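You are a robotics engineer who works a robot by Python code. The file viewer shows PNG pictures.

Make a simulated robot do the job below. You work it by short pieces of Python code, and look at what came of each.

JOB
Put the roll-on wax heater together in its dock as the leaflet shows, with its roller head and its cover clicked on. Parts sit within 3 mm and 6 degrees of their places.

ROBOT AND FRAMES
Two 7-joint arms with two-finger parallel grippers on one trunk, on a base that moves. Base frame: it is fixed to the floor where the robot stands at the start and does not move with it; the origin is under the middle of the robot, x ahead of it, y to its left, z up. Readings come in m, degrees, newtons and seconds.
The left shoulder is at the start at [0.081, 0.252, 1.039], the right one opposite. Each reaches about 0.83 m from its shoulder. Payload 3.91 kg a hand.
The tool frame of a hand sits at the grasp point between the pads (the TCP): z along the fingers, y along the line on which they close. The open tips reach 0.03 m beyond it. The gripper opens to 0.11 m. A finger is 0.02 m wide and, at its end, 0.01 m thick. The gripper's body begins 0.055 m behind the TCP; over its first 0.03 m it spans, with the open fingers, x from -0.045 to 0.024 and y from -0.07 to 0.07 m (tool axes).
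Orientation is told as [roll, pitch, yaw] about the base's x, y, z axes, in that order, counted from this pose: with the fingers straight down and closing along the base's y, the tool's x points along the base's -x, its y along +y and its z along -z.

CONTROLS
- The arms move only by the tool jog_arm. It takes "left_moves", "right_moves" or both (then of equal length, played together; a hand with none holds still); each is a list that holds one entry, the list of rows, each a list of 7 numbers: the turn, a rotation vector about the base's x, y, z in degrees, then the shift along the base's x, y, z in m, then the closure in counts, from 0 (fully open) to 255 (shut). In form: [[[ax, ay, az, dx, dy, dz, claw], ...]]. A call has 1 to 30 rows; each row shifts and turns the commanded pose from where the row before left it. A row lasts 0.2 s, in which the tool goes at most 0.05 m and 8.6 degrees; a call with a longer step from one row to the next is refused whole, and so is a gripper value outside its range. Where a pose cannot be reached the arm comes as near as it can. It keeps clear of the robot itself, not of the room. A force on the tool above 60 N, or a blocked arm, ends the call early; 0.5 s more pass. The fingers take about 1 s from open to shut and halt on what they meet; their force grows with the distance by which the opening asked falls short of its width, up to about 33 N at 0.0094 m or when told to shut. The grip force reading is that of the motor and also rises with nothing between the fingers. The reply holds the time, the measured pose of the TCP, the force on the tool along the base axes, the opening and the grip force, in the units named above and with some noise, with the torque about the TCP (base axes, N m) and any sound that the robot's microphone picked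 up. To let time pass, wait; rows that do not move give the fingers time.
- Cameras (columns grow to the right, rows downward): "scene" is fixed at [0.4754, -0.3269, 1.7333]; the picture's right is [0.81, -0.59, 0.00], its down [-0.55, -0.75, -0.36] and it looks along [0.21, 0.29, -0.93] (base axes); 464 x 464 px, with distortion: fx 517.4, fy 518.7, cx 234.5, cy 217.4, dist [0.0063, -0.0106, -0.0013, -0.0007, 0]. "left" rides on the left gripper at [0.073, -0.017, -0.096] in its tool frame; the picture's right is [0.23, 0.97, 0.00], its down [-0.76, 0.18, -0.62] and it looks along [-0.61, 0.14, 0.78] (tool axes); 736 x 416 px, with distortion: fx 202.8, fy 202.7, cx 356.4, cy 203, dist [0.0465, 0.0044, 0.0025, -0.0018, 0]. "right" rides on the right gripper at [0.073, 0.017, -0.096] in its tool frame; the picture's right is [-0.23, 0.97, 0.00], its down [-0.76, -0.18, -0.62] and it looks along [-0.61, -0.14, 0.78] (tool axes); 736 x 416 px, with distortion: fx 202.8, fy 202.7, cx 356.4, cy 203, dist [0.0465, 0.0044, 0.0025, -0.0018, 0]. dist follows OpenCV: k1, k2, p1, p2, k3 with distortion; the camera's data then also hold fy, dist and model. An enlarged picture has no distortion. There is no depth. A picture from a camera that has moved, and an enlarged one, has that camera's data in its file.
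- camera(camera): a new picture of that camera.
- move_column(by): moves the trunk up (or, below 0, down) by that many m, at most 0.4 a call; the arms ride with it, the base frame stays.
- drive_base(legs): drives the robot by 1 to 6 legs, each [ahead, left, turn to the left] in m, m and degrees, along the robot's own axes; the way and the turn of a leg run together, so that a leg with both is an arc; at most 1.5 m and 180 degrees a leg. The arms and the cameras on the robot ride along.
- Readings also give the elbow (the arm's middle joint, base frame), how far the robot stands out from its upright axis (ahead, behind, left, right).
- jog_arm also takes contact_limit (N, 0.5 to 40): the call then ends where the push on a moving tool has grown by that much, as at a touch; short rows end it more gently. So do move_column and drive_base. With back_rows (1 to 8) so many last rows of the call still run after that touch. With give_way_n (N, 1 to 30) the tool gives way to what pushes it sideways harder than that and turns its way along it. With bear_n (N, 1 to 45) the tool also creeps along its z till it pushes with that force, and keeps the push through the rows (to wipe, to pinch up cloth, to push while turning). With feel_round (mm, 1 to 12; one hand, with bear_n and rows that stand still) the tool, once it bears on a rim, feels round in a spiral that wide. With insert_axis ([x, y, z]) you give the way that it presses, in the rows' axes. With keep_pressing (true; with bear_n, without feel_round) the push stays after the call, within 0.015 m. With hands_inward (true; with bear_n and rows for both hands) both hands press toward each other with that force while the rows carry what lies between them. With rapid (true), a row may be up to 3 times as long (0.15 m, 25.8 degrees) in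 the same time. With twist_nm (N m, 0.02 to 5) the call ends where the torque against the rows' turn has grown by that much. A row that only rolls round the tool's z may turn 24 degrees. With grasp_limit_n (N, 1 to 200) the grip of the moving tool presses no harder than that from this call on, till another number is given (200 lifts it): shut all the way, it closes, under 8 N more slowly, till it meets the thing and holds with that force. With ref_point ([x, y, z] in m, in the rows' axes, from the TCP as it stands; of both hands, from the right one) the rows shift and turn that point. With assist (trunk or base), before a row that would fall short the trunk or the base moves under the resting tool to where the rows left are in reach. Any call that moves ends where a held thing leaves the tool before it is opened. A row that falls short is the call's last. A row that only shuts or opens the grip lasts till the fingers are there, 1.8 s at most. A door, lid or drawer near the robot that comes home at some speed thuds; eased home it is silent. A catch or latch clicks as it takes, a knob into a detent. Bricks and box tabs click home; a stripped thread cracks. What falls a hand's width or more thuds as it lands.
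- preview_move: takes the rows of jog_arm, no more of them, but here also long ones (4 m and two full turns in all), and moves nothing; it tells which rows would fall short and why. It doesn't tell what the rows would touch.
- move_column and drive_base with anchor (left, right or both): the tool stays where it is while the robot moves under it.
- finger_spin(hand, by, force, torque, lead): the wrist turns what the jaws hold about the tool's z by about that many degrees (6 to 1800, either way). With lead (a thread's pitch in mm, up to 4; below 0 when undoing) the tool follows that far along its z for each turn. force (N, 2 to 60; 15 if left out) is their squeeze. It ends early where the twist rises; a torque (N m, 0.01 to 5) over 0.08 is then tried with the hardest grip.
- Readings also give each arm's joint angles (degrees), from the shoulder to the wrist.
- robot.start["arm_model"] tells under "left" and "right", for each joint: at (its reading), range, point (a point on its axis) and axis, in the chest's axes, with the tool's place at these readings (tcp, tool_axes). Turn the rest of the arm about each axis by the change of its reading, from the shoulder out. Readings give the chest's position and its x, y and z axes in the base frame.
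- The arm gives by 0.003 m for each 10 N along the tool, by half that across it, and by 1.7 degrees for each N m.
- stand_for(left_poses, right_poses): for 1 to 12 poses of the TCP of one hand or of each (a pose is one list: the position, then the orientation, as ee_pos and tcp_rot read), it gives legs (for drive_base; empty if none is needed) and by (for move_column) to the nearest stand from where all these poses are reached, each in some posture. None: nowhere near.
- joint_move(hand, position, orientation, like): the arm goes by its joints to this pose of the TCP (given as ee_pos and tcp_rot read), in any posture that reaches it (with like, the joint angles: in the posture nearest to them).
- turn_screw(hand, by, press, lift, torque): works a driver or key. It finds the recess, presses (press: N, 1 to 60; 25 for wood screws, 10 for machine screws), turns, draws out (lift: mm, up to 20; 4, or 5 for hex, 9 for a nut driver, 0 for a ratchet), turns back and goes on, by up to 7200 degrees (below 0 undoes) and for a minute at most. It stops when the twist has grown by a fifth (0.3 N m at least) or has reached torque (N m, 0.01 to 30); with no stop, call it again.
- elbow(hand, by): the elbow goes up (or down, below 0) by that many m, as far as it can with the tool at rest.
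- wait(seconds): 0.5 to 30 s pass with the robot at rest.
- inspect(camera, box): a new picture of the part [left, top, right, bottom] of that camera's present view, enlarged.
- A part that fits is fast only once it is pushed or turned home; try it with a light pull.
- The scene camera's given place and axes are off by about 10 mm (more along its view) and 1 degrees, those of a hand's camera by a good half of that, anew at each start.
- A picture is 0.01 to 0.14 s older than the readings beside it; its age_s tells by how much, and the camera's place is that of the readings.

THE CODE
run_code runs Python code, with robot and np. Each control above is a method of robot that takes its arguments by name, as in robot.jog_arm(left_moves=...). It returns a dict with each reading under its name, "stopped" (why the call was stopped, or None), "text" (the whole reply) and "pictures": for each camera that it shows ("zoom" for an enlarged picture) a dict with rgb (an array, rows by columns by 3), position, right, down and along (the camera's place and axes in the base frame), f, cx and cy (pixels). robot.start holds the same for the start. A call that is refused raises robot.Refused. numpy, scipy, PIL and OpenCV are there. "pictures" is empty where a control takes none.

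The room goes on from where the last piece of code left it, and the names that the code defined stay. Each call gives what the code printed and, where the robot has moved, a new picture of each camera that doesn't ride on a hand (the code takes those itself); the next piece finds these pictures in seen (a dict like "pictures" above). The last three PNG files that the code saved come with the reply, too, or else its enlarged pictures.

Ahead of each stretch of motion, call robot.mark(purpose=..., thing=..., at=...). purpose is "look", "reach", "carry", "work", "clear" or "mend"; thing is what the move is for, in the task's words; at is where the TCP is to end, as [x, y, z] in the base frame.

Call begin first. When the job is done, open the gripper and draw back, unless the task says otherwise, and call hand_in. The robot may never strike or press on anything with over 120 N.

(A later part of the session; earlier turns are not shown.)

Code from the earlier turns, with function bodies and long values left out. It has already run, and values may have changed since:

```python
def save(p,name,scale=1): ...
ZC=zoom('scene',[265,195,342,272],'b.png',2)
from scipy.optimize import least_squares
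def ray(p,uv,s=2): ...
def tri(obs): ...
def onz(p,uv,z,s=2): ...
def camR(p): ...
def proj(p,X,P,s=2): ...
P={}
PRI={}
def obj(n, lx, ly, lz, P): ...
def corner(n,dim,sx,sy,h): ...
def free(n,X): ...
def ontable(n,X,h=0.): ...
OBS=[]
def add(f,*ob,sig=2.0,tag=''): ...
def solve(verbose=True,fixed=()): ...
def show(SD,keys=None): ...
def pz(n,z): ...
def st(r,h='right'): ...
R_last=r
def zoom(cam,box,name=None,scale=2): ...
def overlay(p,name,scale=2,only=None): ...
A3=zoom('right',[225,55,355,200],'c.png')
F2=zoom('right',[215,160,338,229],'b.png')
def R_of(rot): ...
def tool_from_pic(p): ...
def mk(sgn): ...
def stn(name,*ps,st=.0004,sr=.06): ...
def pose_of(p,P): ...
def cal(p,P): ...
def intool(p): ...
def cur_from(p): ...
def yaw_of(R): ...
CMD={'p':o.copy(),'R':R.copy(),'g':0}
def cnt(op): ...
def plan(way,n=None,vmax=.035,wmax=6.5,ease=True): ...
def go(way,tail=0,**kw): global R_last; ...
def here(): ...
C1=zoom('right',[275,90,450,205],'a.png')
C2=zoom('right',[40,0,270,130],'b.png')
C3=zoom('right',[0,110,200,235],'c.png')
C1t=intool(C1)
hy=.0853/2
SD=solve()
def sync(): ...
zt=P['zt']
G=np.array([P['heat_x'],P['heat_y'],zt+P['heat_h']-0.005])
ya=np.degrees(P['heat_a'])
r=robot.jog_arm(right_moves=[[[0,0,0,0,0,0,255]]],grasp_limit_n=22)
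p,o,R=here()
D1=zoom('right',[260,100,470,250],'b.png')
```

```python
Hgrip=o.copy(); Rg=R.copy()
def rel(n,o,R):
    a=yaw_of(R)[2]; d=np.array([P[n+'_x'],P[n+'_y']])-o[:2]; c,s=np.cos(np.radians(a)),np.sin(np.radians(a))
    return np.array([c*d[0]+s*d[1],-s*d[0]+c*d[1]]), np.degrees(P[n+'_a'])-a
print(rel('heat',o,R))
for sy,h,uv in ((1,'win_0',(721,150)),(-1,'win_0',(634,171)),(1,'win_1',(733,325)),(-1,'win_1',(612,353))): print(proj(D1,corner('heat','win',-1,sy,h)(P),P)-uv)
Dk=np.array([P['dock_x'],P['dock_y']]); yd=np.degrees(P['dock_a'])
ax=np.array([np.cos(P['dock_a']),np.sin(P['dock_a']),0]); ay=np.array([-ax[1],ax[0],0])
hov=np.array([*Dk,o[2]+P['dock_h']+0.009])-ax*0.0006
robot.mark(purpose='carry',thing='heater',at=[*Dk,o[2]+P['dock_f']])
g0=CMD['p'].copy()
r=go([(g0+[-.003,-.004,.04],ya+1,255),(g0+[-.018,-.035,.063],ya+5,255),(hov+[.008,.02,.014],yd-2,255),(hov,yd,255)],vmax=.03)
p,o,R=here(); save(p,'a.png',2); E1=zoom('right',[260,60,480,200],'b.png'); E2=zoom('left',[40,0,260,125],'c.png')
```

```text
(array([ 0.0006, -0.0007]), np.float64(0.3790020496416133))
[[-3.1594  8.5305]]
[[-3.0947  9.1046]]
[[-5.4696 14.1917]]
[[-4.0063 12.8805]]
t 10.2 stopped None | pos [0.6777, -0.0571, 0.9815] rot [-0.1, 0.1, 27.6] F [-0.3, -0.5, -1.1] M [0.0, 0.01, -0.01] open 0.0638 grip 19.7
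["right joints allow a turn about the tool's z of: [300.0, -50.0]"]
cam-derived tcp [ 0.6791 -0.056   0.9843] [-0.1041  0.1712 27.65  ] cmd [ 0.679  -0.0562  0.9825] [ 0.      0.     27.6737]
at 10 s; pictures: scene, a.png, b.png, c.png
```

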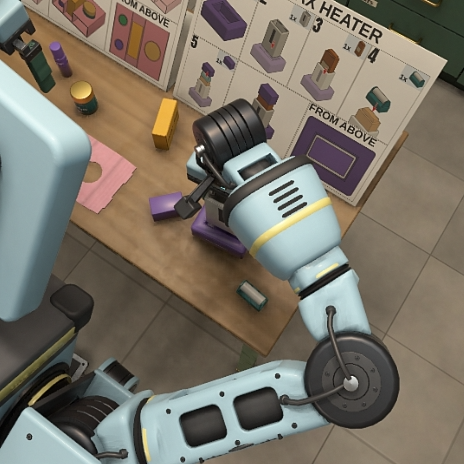

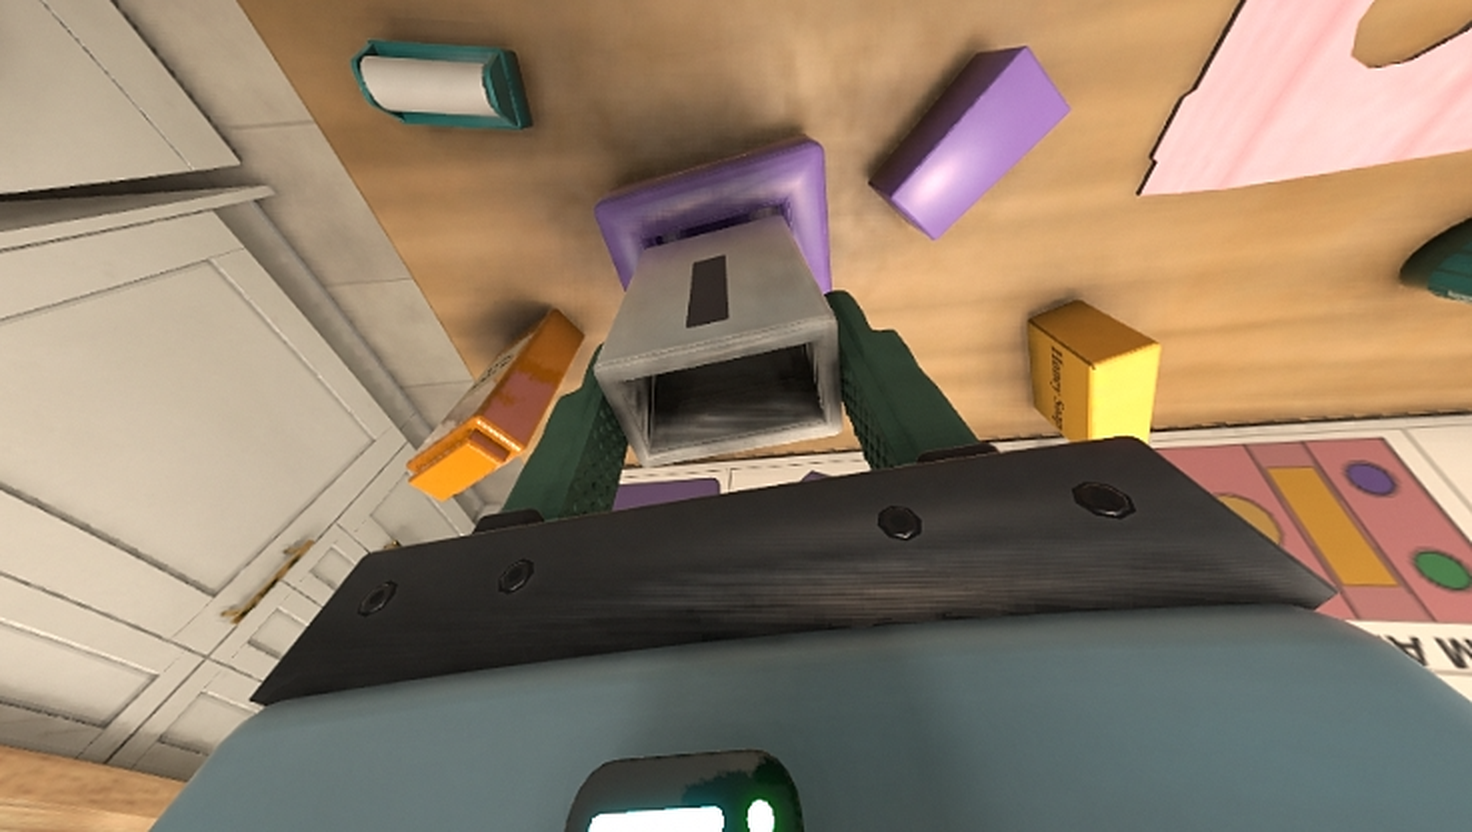

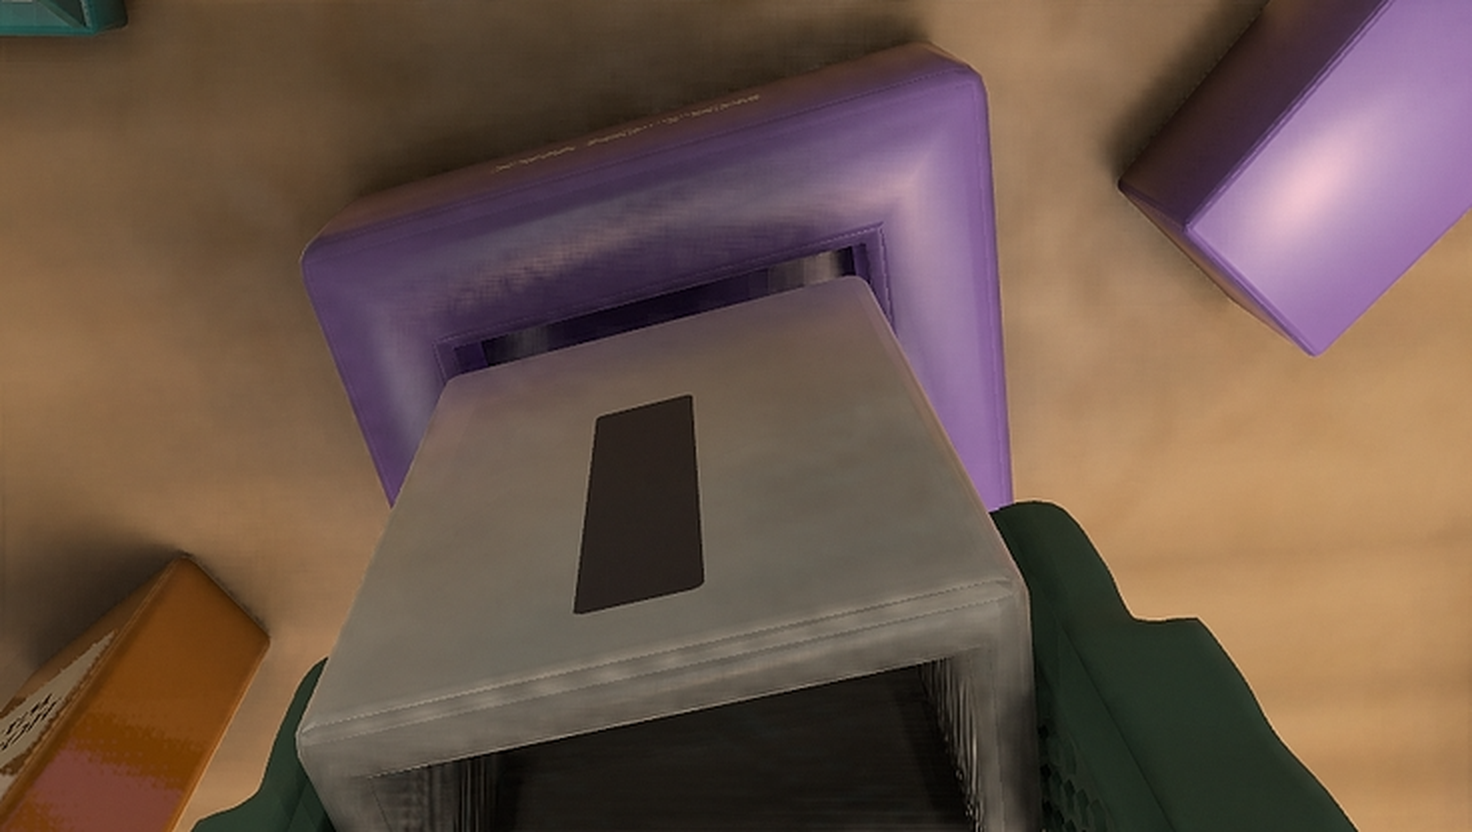

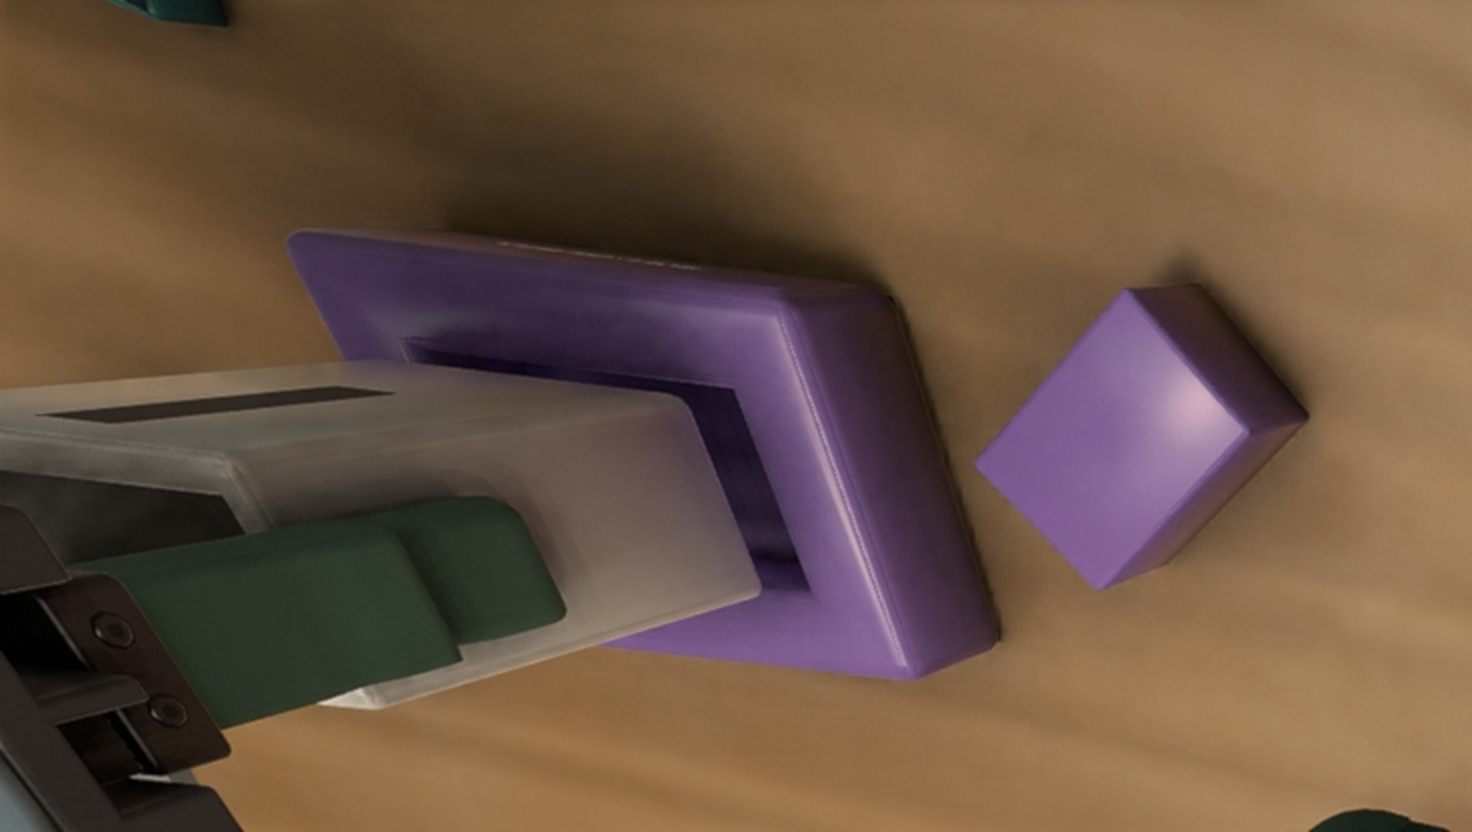

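```python
for k in list(PRI):
    if '_st' in k: PRI[k]=(0,.0008)
    if '_sr' in k: PRI[k]=(0,np.radians(.08))
stn('r3',E1,st=.0008,sr=.08); stn('l3',E2,st=.0008,sr=.08)
def held(n,x,y,z,a):
    P.update({n+'_x':x,n+'_y':y,n+'_z':z,n+'_a':a,n+'_tx':0.,n+'_ty':0.}); PRI[n+'_tx']=(0,np.radians(.5)); PRI[n+'_ty']=(0,np.radians(.5))
def hcorner(n,dim,sx,sy,h):
    def f(P):
        lz=(P[h] if isinstance(h,str) else h)
        return obj(n,sx*P[dim+'_d']/2+P[n+'_tx']*lz,sy*P[dim+'_w']/2+P[n+'_ty']*lz,P[n+'_z']+lz-P[n+'_tx']*sx*P[dim+'_d']/2-P[n+'_ty']*sy*P[dim+'_w']/2,P)
    return f
held('hh',P['dock_x'],P['dock_y'],.05,P['dock_a'])
add(corner('dock','dki',-1,1,'dock_h'),(E1,(882,224)),(E2,(733,387)),sig=2.5,tag='d3');add(corner('dock','dki',-1,-1,'dock_h'),(E1,(435,344)),(E2,(400,337)),sig=2.5,tag='d3');add(corner('dock','dki',1,1,'dock_h'),(E2,(812,598)),sig=3,tag='d3')
add(corner('cov','cv',-1,-1,'cov_h'),(E1,(1186,231)),(E2,(975,465)),sig=2.5,tag='c3');add(corner('cov','cv',1,-1,'cov_h'),(E1,(1317,358)),(E2,(1101,591)),sig=2.5,tag='c3');add(corner('cov','cv',-1,-1,0),(E1,(1116,183)),sig=3,tag='c3')
add(corner('cov','cv',-1,1,'cov_h'),(E2,(1127,288)),tag='c3');add(corner('cov','cv',1,1,'cov_h'),(E2,(1249,432)),tag='c3')
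for sy,h,a_,b_ in ((1,'win_0',(692,395),(393,394)),(-1,'win_0',(597,418),(346,386)),(1,'win_1',(704,585),(103,422)),(-1,'win_1',(574,614),(36,414))):
    add(hcorner('hh','win',-1,sy,h),(E1,a_),sig=1.2,tag='w3'); add(hcorner('hh','win',-1,sy,h),(E2,b_),sig=2,tag='w3')
add(hcorner('hh','ho',-1,1,0),(E1,(864,274)),(E2,(688,396)),sig=4,tag='h3');add(hcorner('hh','ho',-1,-1,0),(E1,(448,377)),sig=4,tag='h3');add(hcorner('hh','ho',1,1,0),(E2,(764,597)),sig=4,tag='h3')
import time; t0=time.time(); SD=solve(); print(time.time()-t0); show({k:v for k,v in SD.items() if '_s' not in k}); show(SD,['r0','l0','r1','l1','r2','r3','l3'])
def off(n,m):
    d=np.array([P[n+'_x']-P[m+'_x'],P[n+'_y']-P[m+'_y']]); c,s=np.cos(P[m+'_a']),np.sin(P[m+'_a'])
    print(n,'rel',m,'depth,left mm',np.array([c*d[0]+s*d[1],-s*d[0]+c*d[1]])*1e3,'yaw',np.degrees(P[n+'_a']-P[m+'_a'])); return d
off('hh','dock')
```

```text
rms 0.7673339218470611
  big 5 dBL left [490. 503.] [2.0006 4.4047]
  big 6 dBR scene [656. 364.] [-4.66   -0.3026]
  big 10 dFR right [846. 427.] [-4.6835  4.1218]
  big 165 d3 left [733. 387.] [-0.2484 -6.2951]
  big 177 w3 left [393. 394.] [ 4.2995 -0.1854]
  big 179 w3 left [346. 386.] [-13.1921   0.1385]
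  big 181 w3 left [103. 422.] [6.3915 0.5172]
20.047049522399902
scene_r0 0.03°±0.11; scene_t0 7.1±1.8; scene_r1 0.75°±0.10; scene_t1 -13.4±1.9; scene_r2 -1.30°±0.10; scene_t2 15.8±2.3; right_r0 0.44°±0.09; right_t0 -2.7±0.3; right_r1 -0.36°±0.10; right_t1 2.8±0.7; right_r2 0.22°±0.08; right_t2 5.9±1.4; left_r0 0.27°±0.15; left_t0 -3.6±1.4; left_r1 -0.19°±0.15; left_t1 8.6±1.5; left_r2 0.05°±0.13; left_t2 12.2±1.7; zt 841.4±1.8; dock_x 678.7±0.8; dock_y -55.6±0.5; dock_a 27.66°±0.17; dki_w 68.8±0.3; dki_d 44.8±0.2; dock_h 39.5±0.4; dkf_w 64.1±0.9; dkf_d 40.1±0.7; dock_f 14.4±0.8; heat_x 747.8±0.9; heat_y 102.9±0.6; heat_a 10.01°±0.22; ho_w 62.5±0.3; ho_d 38.8±0.3; hi_w 54.2±0.4; hi_d 28.6±0.4; heat_h 98.2±0.5; cart_x 768.1±1.0; cart_y -151.7±0.7; cart_a 49.79°±0.18; co_w 51.5±0.5; co_d 25.0±0.4; cart_h 107.0±0.5; lab_w 39.8±0.2; lab_d 26.3±0.3; lab_0 29.1±0.5; lab_1 68.9±0.5; cov_x 611.5±0.8; cov_y 34.7±0.5; cov_a 68.35°±0.17; cv_w 58.2±0.2; cv_d 31.9±0.2; cov_h 34.3±0.4; rol_x 644.1±0.9; rol_y -182.8±0.7; rol_a 13.58°±0.45; ro_w 51.4±0.4; ro_d 25.1±0.5; rol_h 16.0±1.7; tc_0 605.0±1.1; tc_1 -276.8±1.0; ph_0 531.6±0.9; ph_1 181.9±0.9; fx 9.6±0.1; fz 30.1±1.0; fy 55.3±0.5; win_w 11.6±0.1; win_d 40.7±0.4; win_0 37.9±0.4; win_1 89.3±0.5; pk_0 608.4±0.9; pk_1 141.2±0.7; pk_2 843.3±1.9; pk2_0 502.2±0.8; pk2_1 100.9±0.7; pk2_2 843.2±1.9; nk_w 42.0±0.3; nk_d 16.7±0.2; nk_h 114.2±0.6; hh_x 679.3±0.9; hh_y -56.5±0.6; hh_z 49.0±0.6; hh_a 27.91°±0.43; hh_tx -2.8±3.1; hh_ty 1.4±2.9
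r0_st0 -0.3±0.7; r0_sr0 0.6±1.2; r0_st1 -0.1±0.7; r0_sr1 -0.4±1.2; r0_st2 0.4±0.8; r0_sr2 -0.2±1.3; l0_st0 0.1±0.7; l0_sr0 -0.1±1.3; l0_st1 0.1±0.7; l0_sr1 0.3±1.2; l0_st2 0.2±0.7; l0_sr2 0.1±1.2; r1_st0 0.6±0.6; r1_sr0 -0.4±1.2; r1_st1 0.5±0.6; r1_sr1 0.9±1.2; r1_st2 -0.7±0.7; r1_sr2 -0.4±1.0; l1_st0 -0.4±0.6; l1_sr0 -0.0±1.2; l1_st1 0.1±0.6; l1_sr1 -0.2±1.2; l1_st2 0.1±0.7; l1_sr2 0.3±1.2; r2_st0 -0.0±0.6; r2_sr0 0.4±1.2; r2_st1 -0.8±0.6; r2_sr1 -0.8±1.3; r2_st2 -0.3±0.6; r2_sr2 0.9±1.1; r3_st0 -0.4±0.6; r3_sr0 -0.1±1.3; r3_st1 0.0±0.5; r3_sr1 0.1±1.3; r3_st2 0.3±0.6; r3_sr2 0.1±1.3; l3_st0 0.1±0.6; l3_sr0 0.3±1.2; l3_st1 0.1±0.7; l3_sr1 -0.2±1.2; l3_st2 -0.2±0.7; l3_sr2 -0.4±1.3
hh rel dock depth,left mm [ 0.0833 -1.0233] yaw 0.25828689327984744
at 10 s; pictures: none, as the robot has not moved
```

```python
c0=CMD['p'].copy(); z_h=c0[2]
c1=c0+ay*0.0009
r=go([(c1+[0,0,-.004],yd-.2,255),(c1+[0,0,-.039],yd-.2,255)],vmax=.005,ease=False,contact_limit=7)
p,o,R=here(); save(p,'a.png',2); E3=zoom('right',[260,60,480,200],'b.png'); E4=zoom('left',[40,0,260,125],'c.png')
```

```text
t 12.1 stopped stopped in row 7 (right hand): the force on the tool changed by as much as was asked; the commanded pose now lies on the row's line, as far along as the tool got | pos [0.6761, -0.0572, 0.959] rot [0.0, -0.1, 27.5] F [0.0, -0.3, -0.1] M [-0.03, 0.03, 0.02] open 0.0636 grip 19.1
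["right joints allow a turn about the tool's z of: [300.0, -50.0]", "stopped in row 7 (right hand): the force on the tool changed by as much as was asked; the commanded pose now lies on the row's line, as far along as the tool got"]
cam-derived tcp [ 0.6788 -0.0555  0.96  ] [-0.0076 -0.1006 27.4311] cmd [ 0.6786 -0.0554  0.9435] [ 0.      0.     27.4737]
at 12 s; pictures: scene, a.png, b.png, c.png
```

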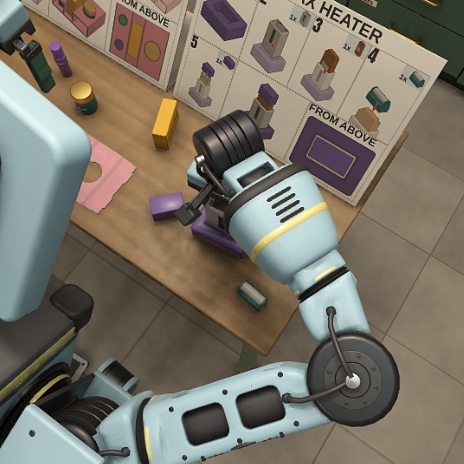

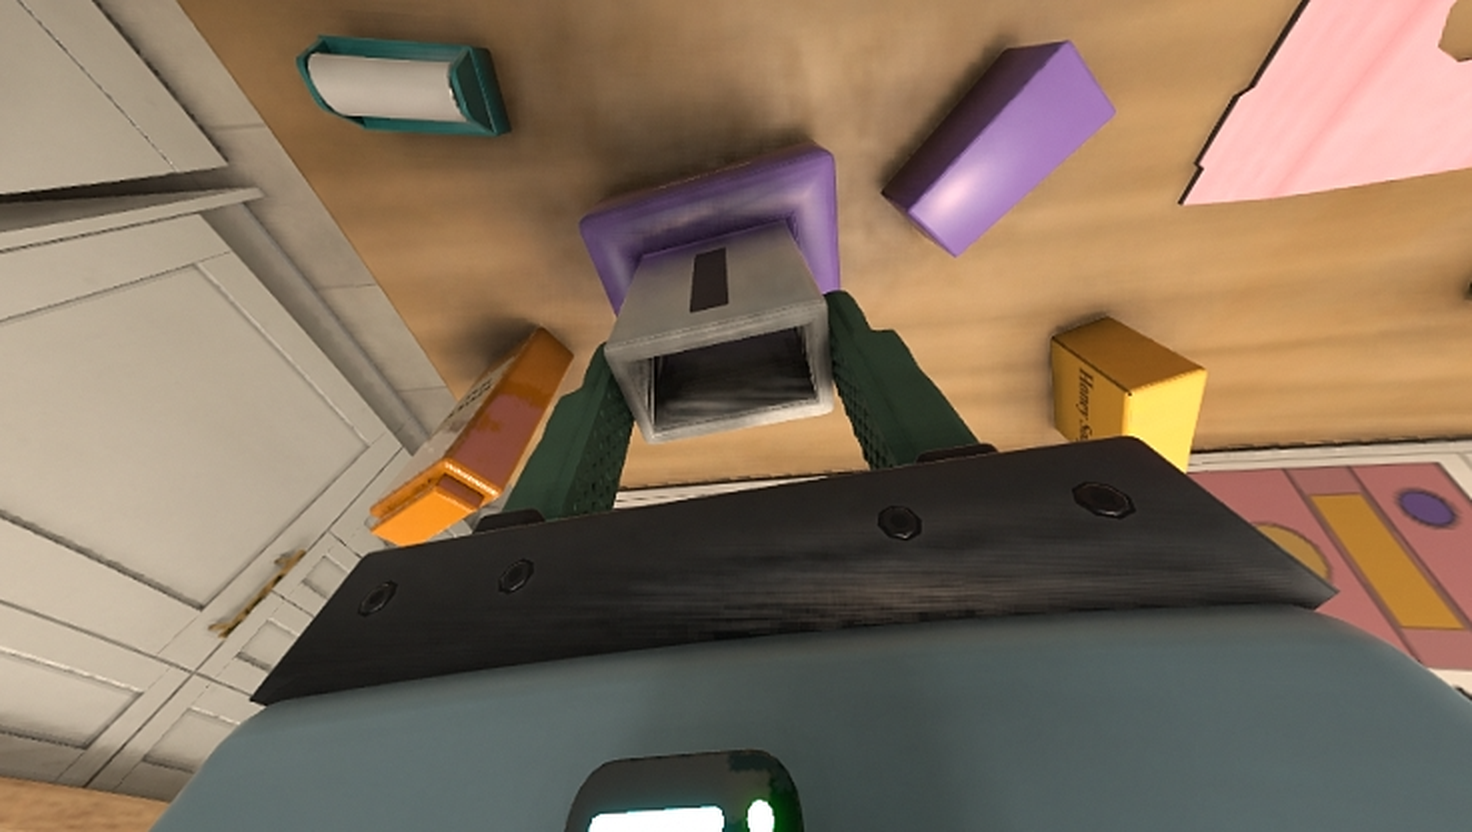

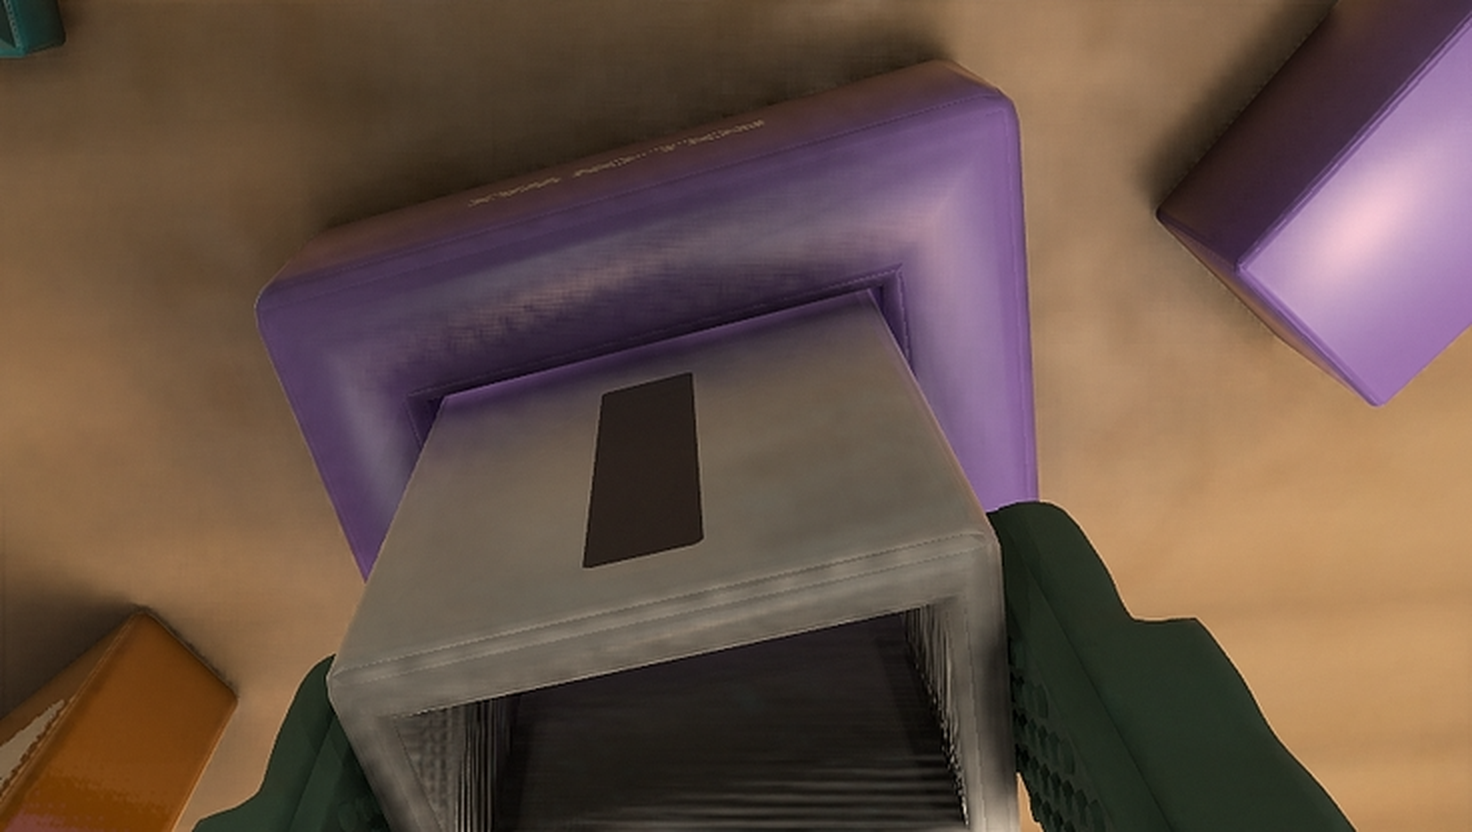

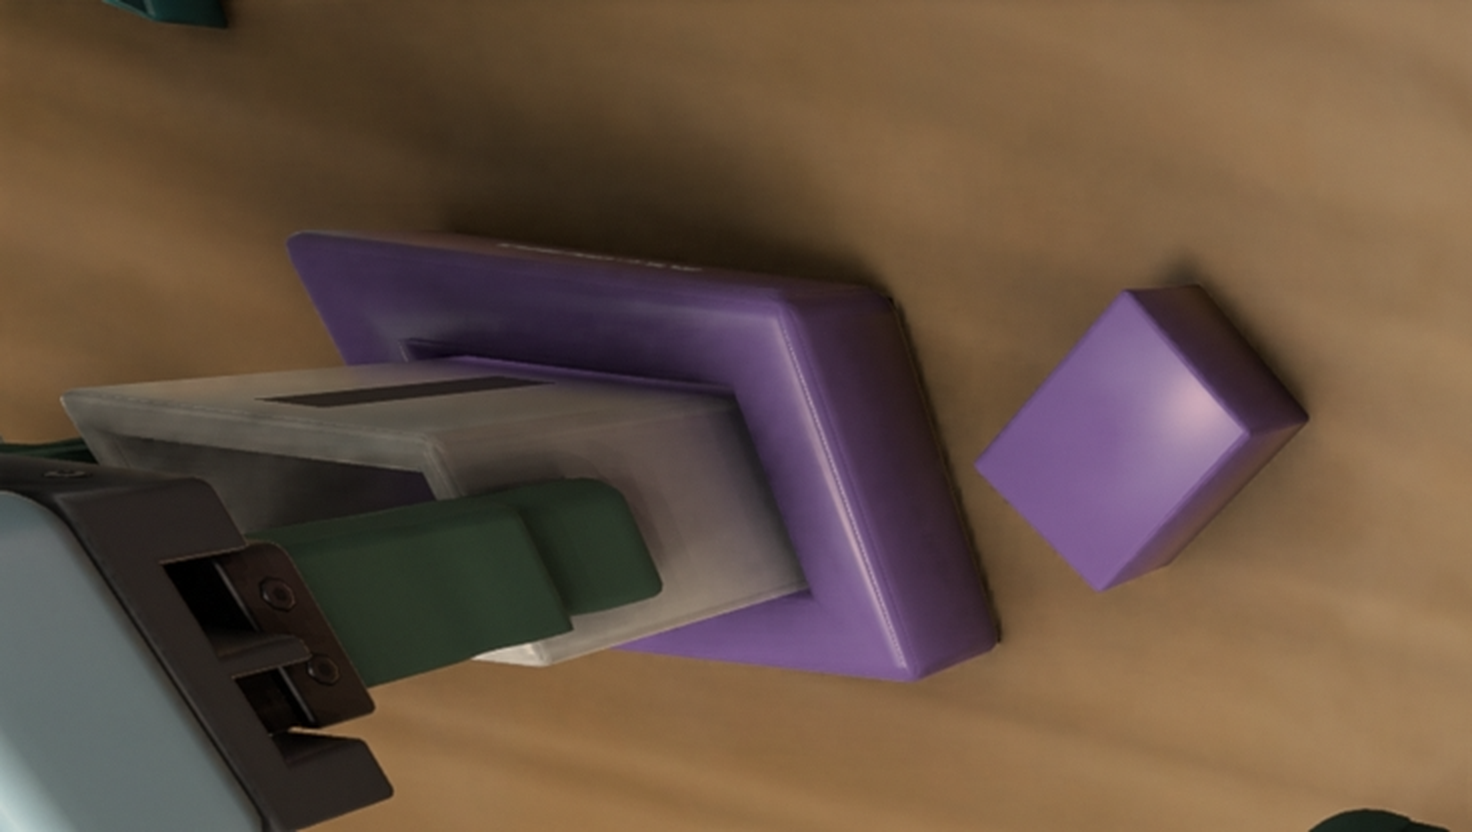

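```python
def local_fit(obs,keys,pri=None,verbose=True):
    x0=np.array([P[k] for k in keys])
    def res(x):
        Q=dict(P); Q.update(zip(keys,x)); r=[]
        for p,uv,f,sig in obs: r+=list((proj(p,f(Q),Q)[0]-np.array(uv))/sig)
        for k in keys:
            if k in PRI: r.append((Q[k]-PRI[k][0])/PRI[k][1])
        r+=list((x-x0)*1.)
        return np.array(r)
    s=least_squares(res,x0,loss='soft_l1',f_scale=2,x_scale=1e-3); P.update(zip(keys,map(float,s.x)))
    SD=dict(zip(keys,np.sqrt(np.diag(np.linalg.inv(s.jac.T@s.jac)))))
    if verbose: print('res',np.round(res(s.x)[:2*len(obs)],1)); show({k:v for k,v in SD.items() if '_sr' not in k})
    return SD
def skeys(*ns): return [n+'_s%s%d'%(a,i) for n in ns for a in 'tr' for i in range(3)]
def okeys(n): return [n+s for s in('_x','_y','_z','_a','_tx','_ty')]
stn('r4',E3,st=.001,sr=.1); stn('l4',E4,st=.001,sr=.1)
held('h4',P['dock_x'],P['dock_y'],.015,P['dock_a'])
ob=[(E3,(901,265),corner('dock','dki',-1,1,'dock_h'),2.5),(E3,(405,396),corner('dock','dki',-1,-1,'dock_h'),2.5),(E3,(1239,268),corner('cov','cv',-1,-1,'cov_h'),2.5),(E3,(1380,407),corner('cov','cv',1,-1,'cov_h'),2.5),(E3,(1155,215),corner('cov','cv',-1,-1,0),3),
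(E4,(400,339),corner('dock','dki',-1,-1,'dock_h'),3),(E4,(812,599),corner('dock','dki',1,1,'dock_h'),3),(E4,(975,466),corner('cov','cv',-1,-1,'cov_h'),2),(E4,(1101,592),corner('cov','cv',1,-1,'cov_h'),2),(E4,(1127,290),corner('cov','cv',-1,1,'cov_h'),2)]
for sy,h,a_,b_ in ((1,'win_0',(692,373),(556,384)),(-1,'win_0',(602,394),(505,376)),(1,'win_1',(703,541),(323,407)),(-1,'win_1',(583,568),(256,399))):
    ob+=[(E3,a_,hcorner('h4','win',-1,sy,h),1.2),(E4,b_,hcorner('h4','win',-1,sy,h),3)]
local_fit(ob,okeys('h4')+skeys('r4','l4')); off('h4','dock'); print(R_last['text'])
```

```text
res [ 0.   1.6 -0.7 -0.  -0.5 -0.6  0.4 -0.1  0.4 -0.8 -0.1  0.   2.1  1.6  0.2 -0.1 -0.8  0.  -0.  -0.5 -0.4 -0.2  0.  -0.1  0.9  0.2 -2.3  0.  -0.5
  0.3  0.6  0.1  0.3 -0.2  0.3 -0.2]
h4_x 679.6±0.3; h4_y -55.6±0.3; h4_z 13.6±0.5; h4_a 27.33°±0.64; h4_tx -3.9±3.2; h4_ty 0.0±3.0; r4_st0 -0.4±0.4; r4_st1 -0.0±0.4; r4_st2 -0.1±0.5; l4_st0 -0.1±0.7; l4_st1 0.1±0.7; l4_st2 -0.1±0.8
h4 rel dock depth,left mm [ 0.8403 -0.3383] yaw -0.3255980517228388
time_s: 12.1
left_ee_pos: [0.5124, 0.2212, 1.1547]
left_tcp_rot: [0.0, 0.0, 21.0]
left_wrist_force: [-0.4, 0.0, -0.6]
left_moment: [0.0, 0.02, 0.03]
left_opening: 0.11
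left_grip_force: 0.0
left_joint angles: [153.6, 27.7, -72.9, 95.9, 122.8, -115.3, 80.0]
left_elbow: [0.3533, 0.4396, 1.2009]
right_ee_pos: [0.6761, -0.0572, 0.959]
right_tcp_rot: [0.0, -0.1, 27.5]
right_wrist_force: [0.0, -0.3, -0.1]
right_moment: [-0.03, 0.03, 0.02]
right_opening: 0.0636
right_grip_force: 19.1
right_joint angles: [144.4, 45.4, -95.8, 112.0, -73.3, 93.0, -120.3]
right_elbow: [0.6331, -0.3597, 1.1218]
right joints allow a turn about the tool's z of: [300.0, -50.0]
trunk travel left (down, up): [-0.298, 0.216]
robot x, y, heading: [0.1662, -0.0409, 21.2]
stands out: [0.519, 0.316, 0.454, 0.534]
chest position: [0.2259, -0.0162, 1.049]
chest axes: [[0.777, 0.2974, -0.5548], [-0.3574, 0.9339, 0.0], [0.5181, 0.1983, 0.832]]
stopped in row 7 (right hand): the force on the tool changed by as much as was asked; the commanded pose now lies on the row's line, as far along as the tool got
at 12 s; pictures: none, as the robot has not moved
```

```python
CMD['p']=np.array([c1[0],c1[1],0.9595])
robot.mark(purpose='work',thing='heater',at=[c1[0],c1[1],0.958])
r=go([(CMD['p']+[0,0,-.006],yd-.2,255)],n=4,ease=False,contact_limit=8)
p,o,R=here(); E5=zoom('right',[260,60,480,200],'b.png'); E6=zoom('left',[40,0,260,125],'c.png')
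```

```text
t 13.5 stopped stopped in row 4 (right hand): the force on the tool changed by as much as was asked; the commanded pose now lies on the row's line, as far along as the tool got | pos [0.6761, -0.057, 0.9581] rot [-0.1, -0.2, 27.5] F [0.9, -1.1, 1.1] M [-0.01, -0.1, 0.04] open 0.0636 grip 19.3
["right joints allow a turn about the tool's z of: [300.0, -50.0]", "stopped in row 4 (right hand): the force on the tool changed by as much as was asked; the commanded pose now lies on the row's line, as far along as the tool got"]
cam-derived tcp [ 0.6773 -0.0541  0.9608] [-0.0858 -0.2126 27.388 ] cmd [ 0.6786 -0.0554  0.9535] [ 0.      0.     27.4737]
at 13 s; pictures: scene, b.png, c.png
```

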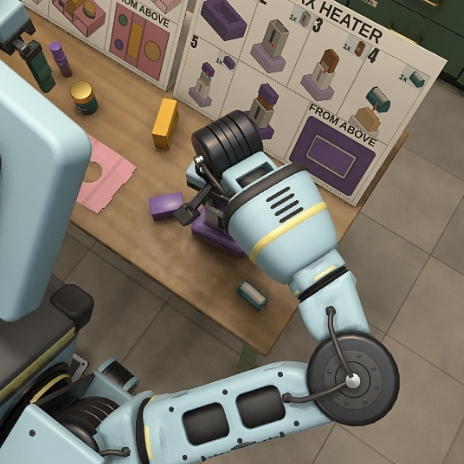

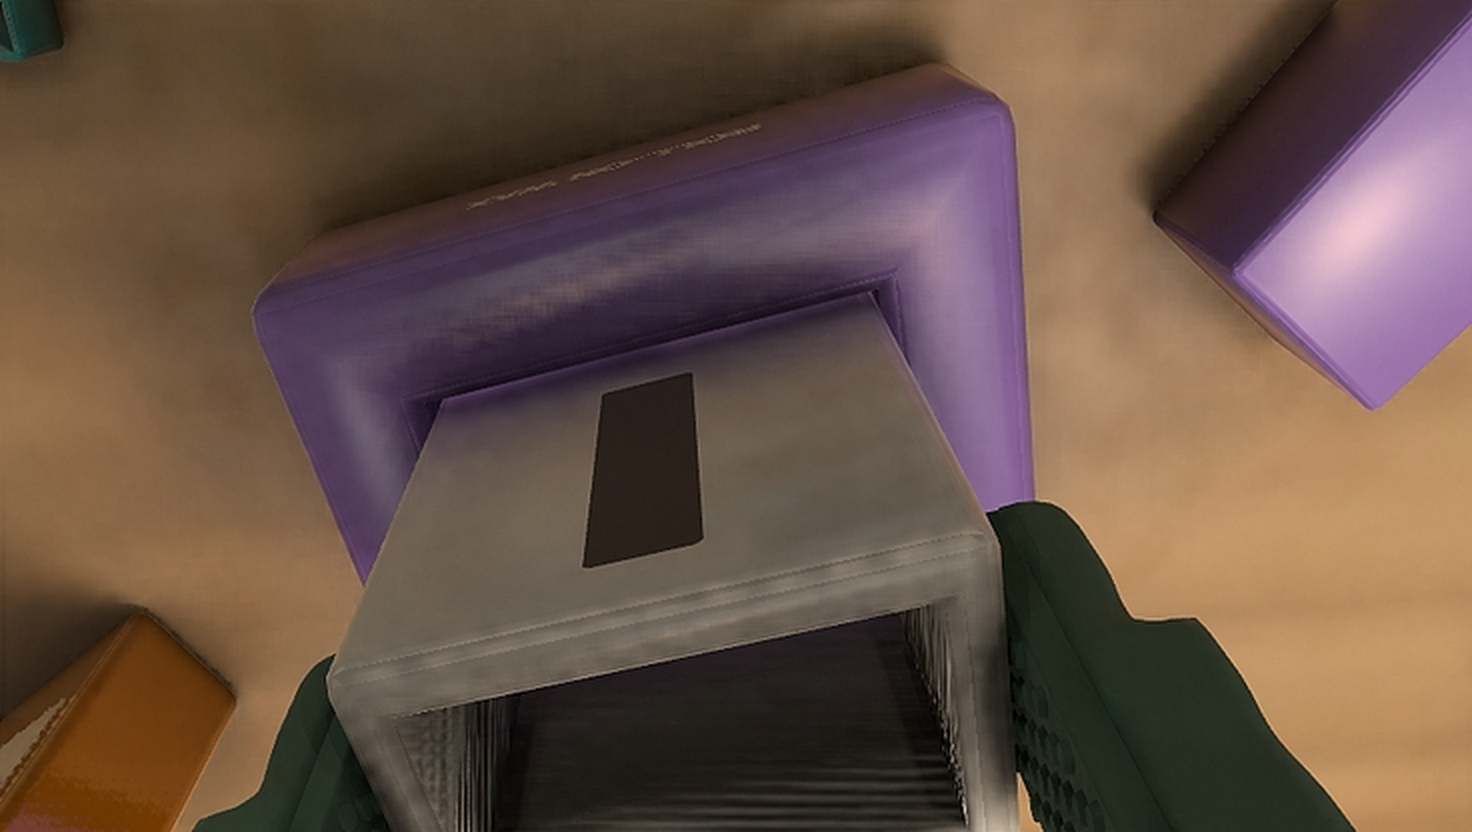

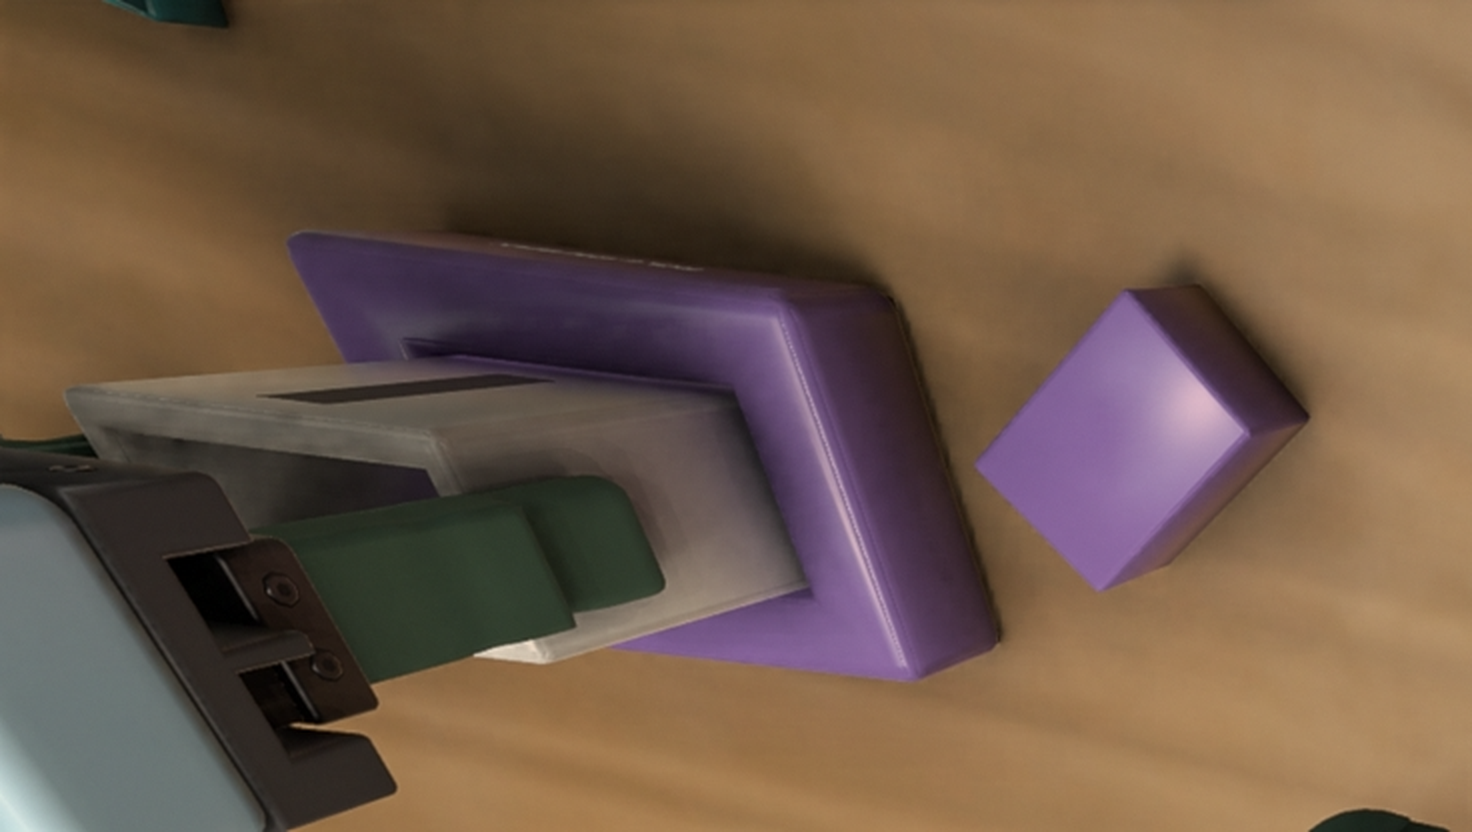

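```python
CMD['p']=np.array([c1[0],c1[1],0.959]); zt=P['zt']
robot.mark(purpose='clear',thing='heater',at=[c1[0],c1[1],1.0])
r=robot.jog_arm(right_moves=[[[0,0,0,0,0,0,int(cnt(.08))]]]); CMD['g']=cnt(.08); st(r)
Cc=np.array([P['cart_x'],P['cart_y'],zt+P['cart_h']]); yc=np.degrees(P['cart_a'])
Cpre=Cc+[0,0,.03+.02]
way=[(CMD['p']+[0,0,.04],yd,cnt(.08)),(CMD['p']+[.015,-.016,.058],yd+4,cnt(.08)),(Cpre+[-.012,.012,.018],yc-3,cnt(.075)),(Cpre,yc,cnt(.072))]
rows,_=plan(way); pv=robot.preview_move(right_moves=[rows])['text']; print(pv)
if pv.startswith('every'):
    robot.mark(purpose='reach',thing='wax cartridge',at=list(Cc+[0,0,.012]))
    r=go(way)
    p,o,R=here(); save(p,'a.png',2); G1=zoom('right',[275,90,450,215],'b.png'); G2=zoom('left',[40,0,260,125],'c.png')
```

```text
t 14.0 stopped None | pos [0.6749, -0.0547, 0.9598] rot [-0.1, -0.2, 27.5] F [0.0, 1.2, 0.3] M [-0.02, -0.04, 0.0] open 0.0803 grip 0.0
every row is in reach
t 16.0 stopped None | pos [0.7654, -0.1544, 0.9985] rot [-0.1, 0.0, 49.3] F [0.0, 0.4, 1.1] M [0.05, 0.01, 0.0] open 0.0722 grip 0.1
["right joints allow a turn about the tool's z of: [340.0, 0.0]"]
cam-derived tcp [ 0.7671 -0.1538  0.9993] [ 0.1464 -0.025  49.4448] cmd [ 0.7681 -0.1517  0.9985] [ 0.      0.     49.7881]
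at 16 s; pictures: scene, a.png, b.png, c.png
```

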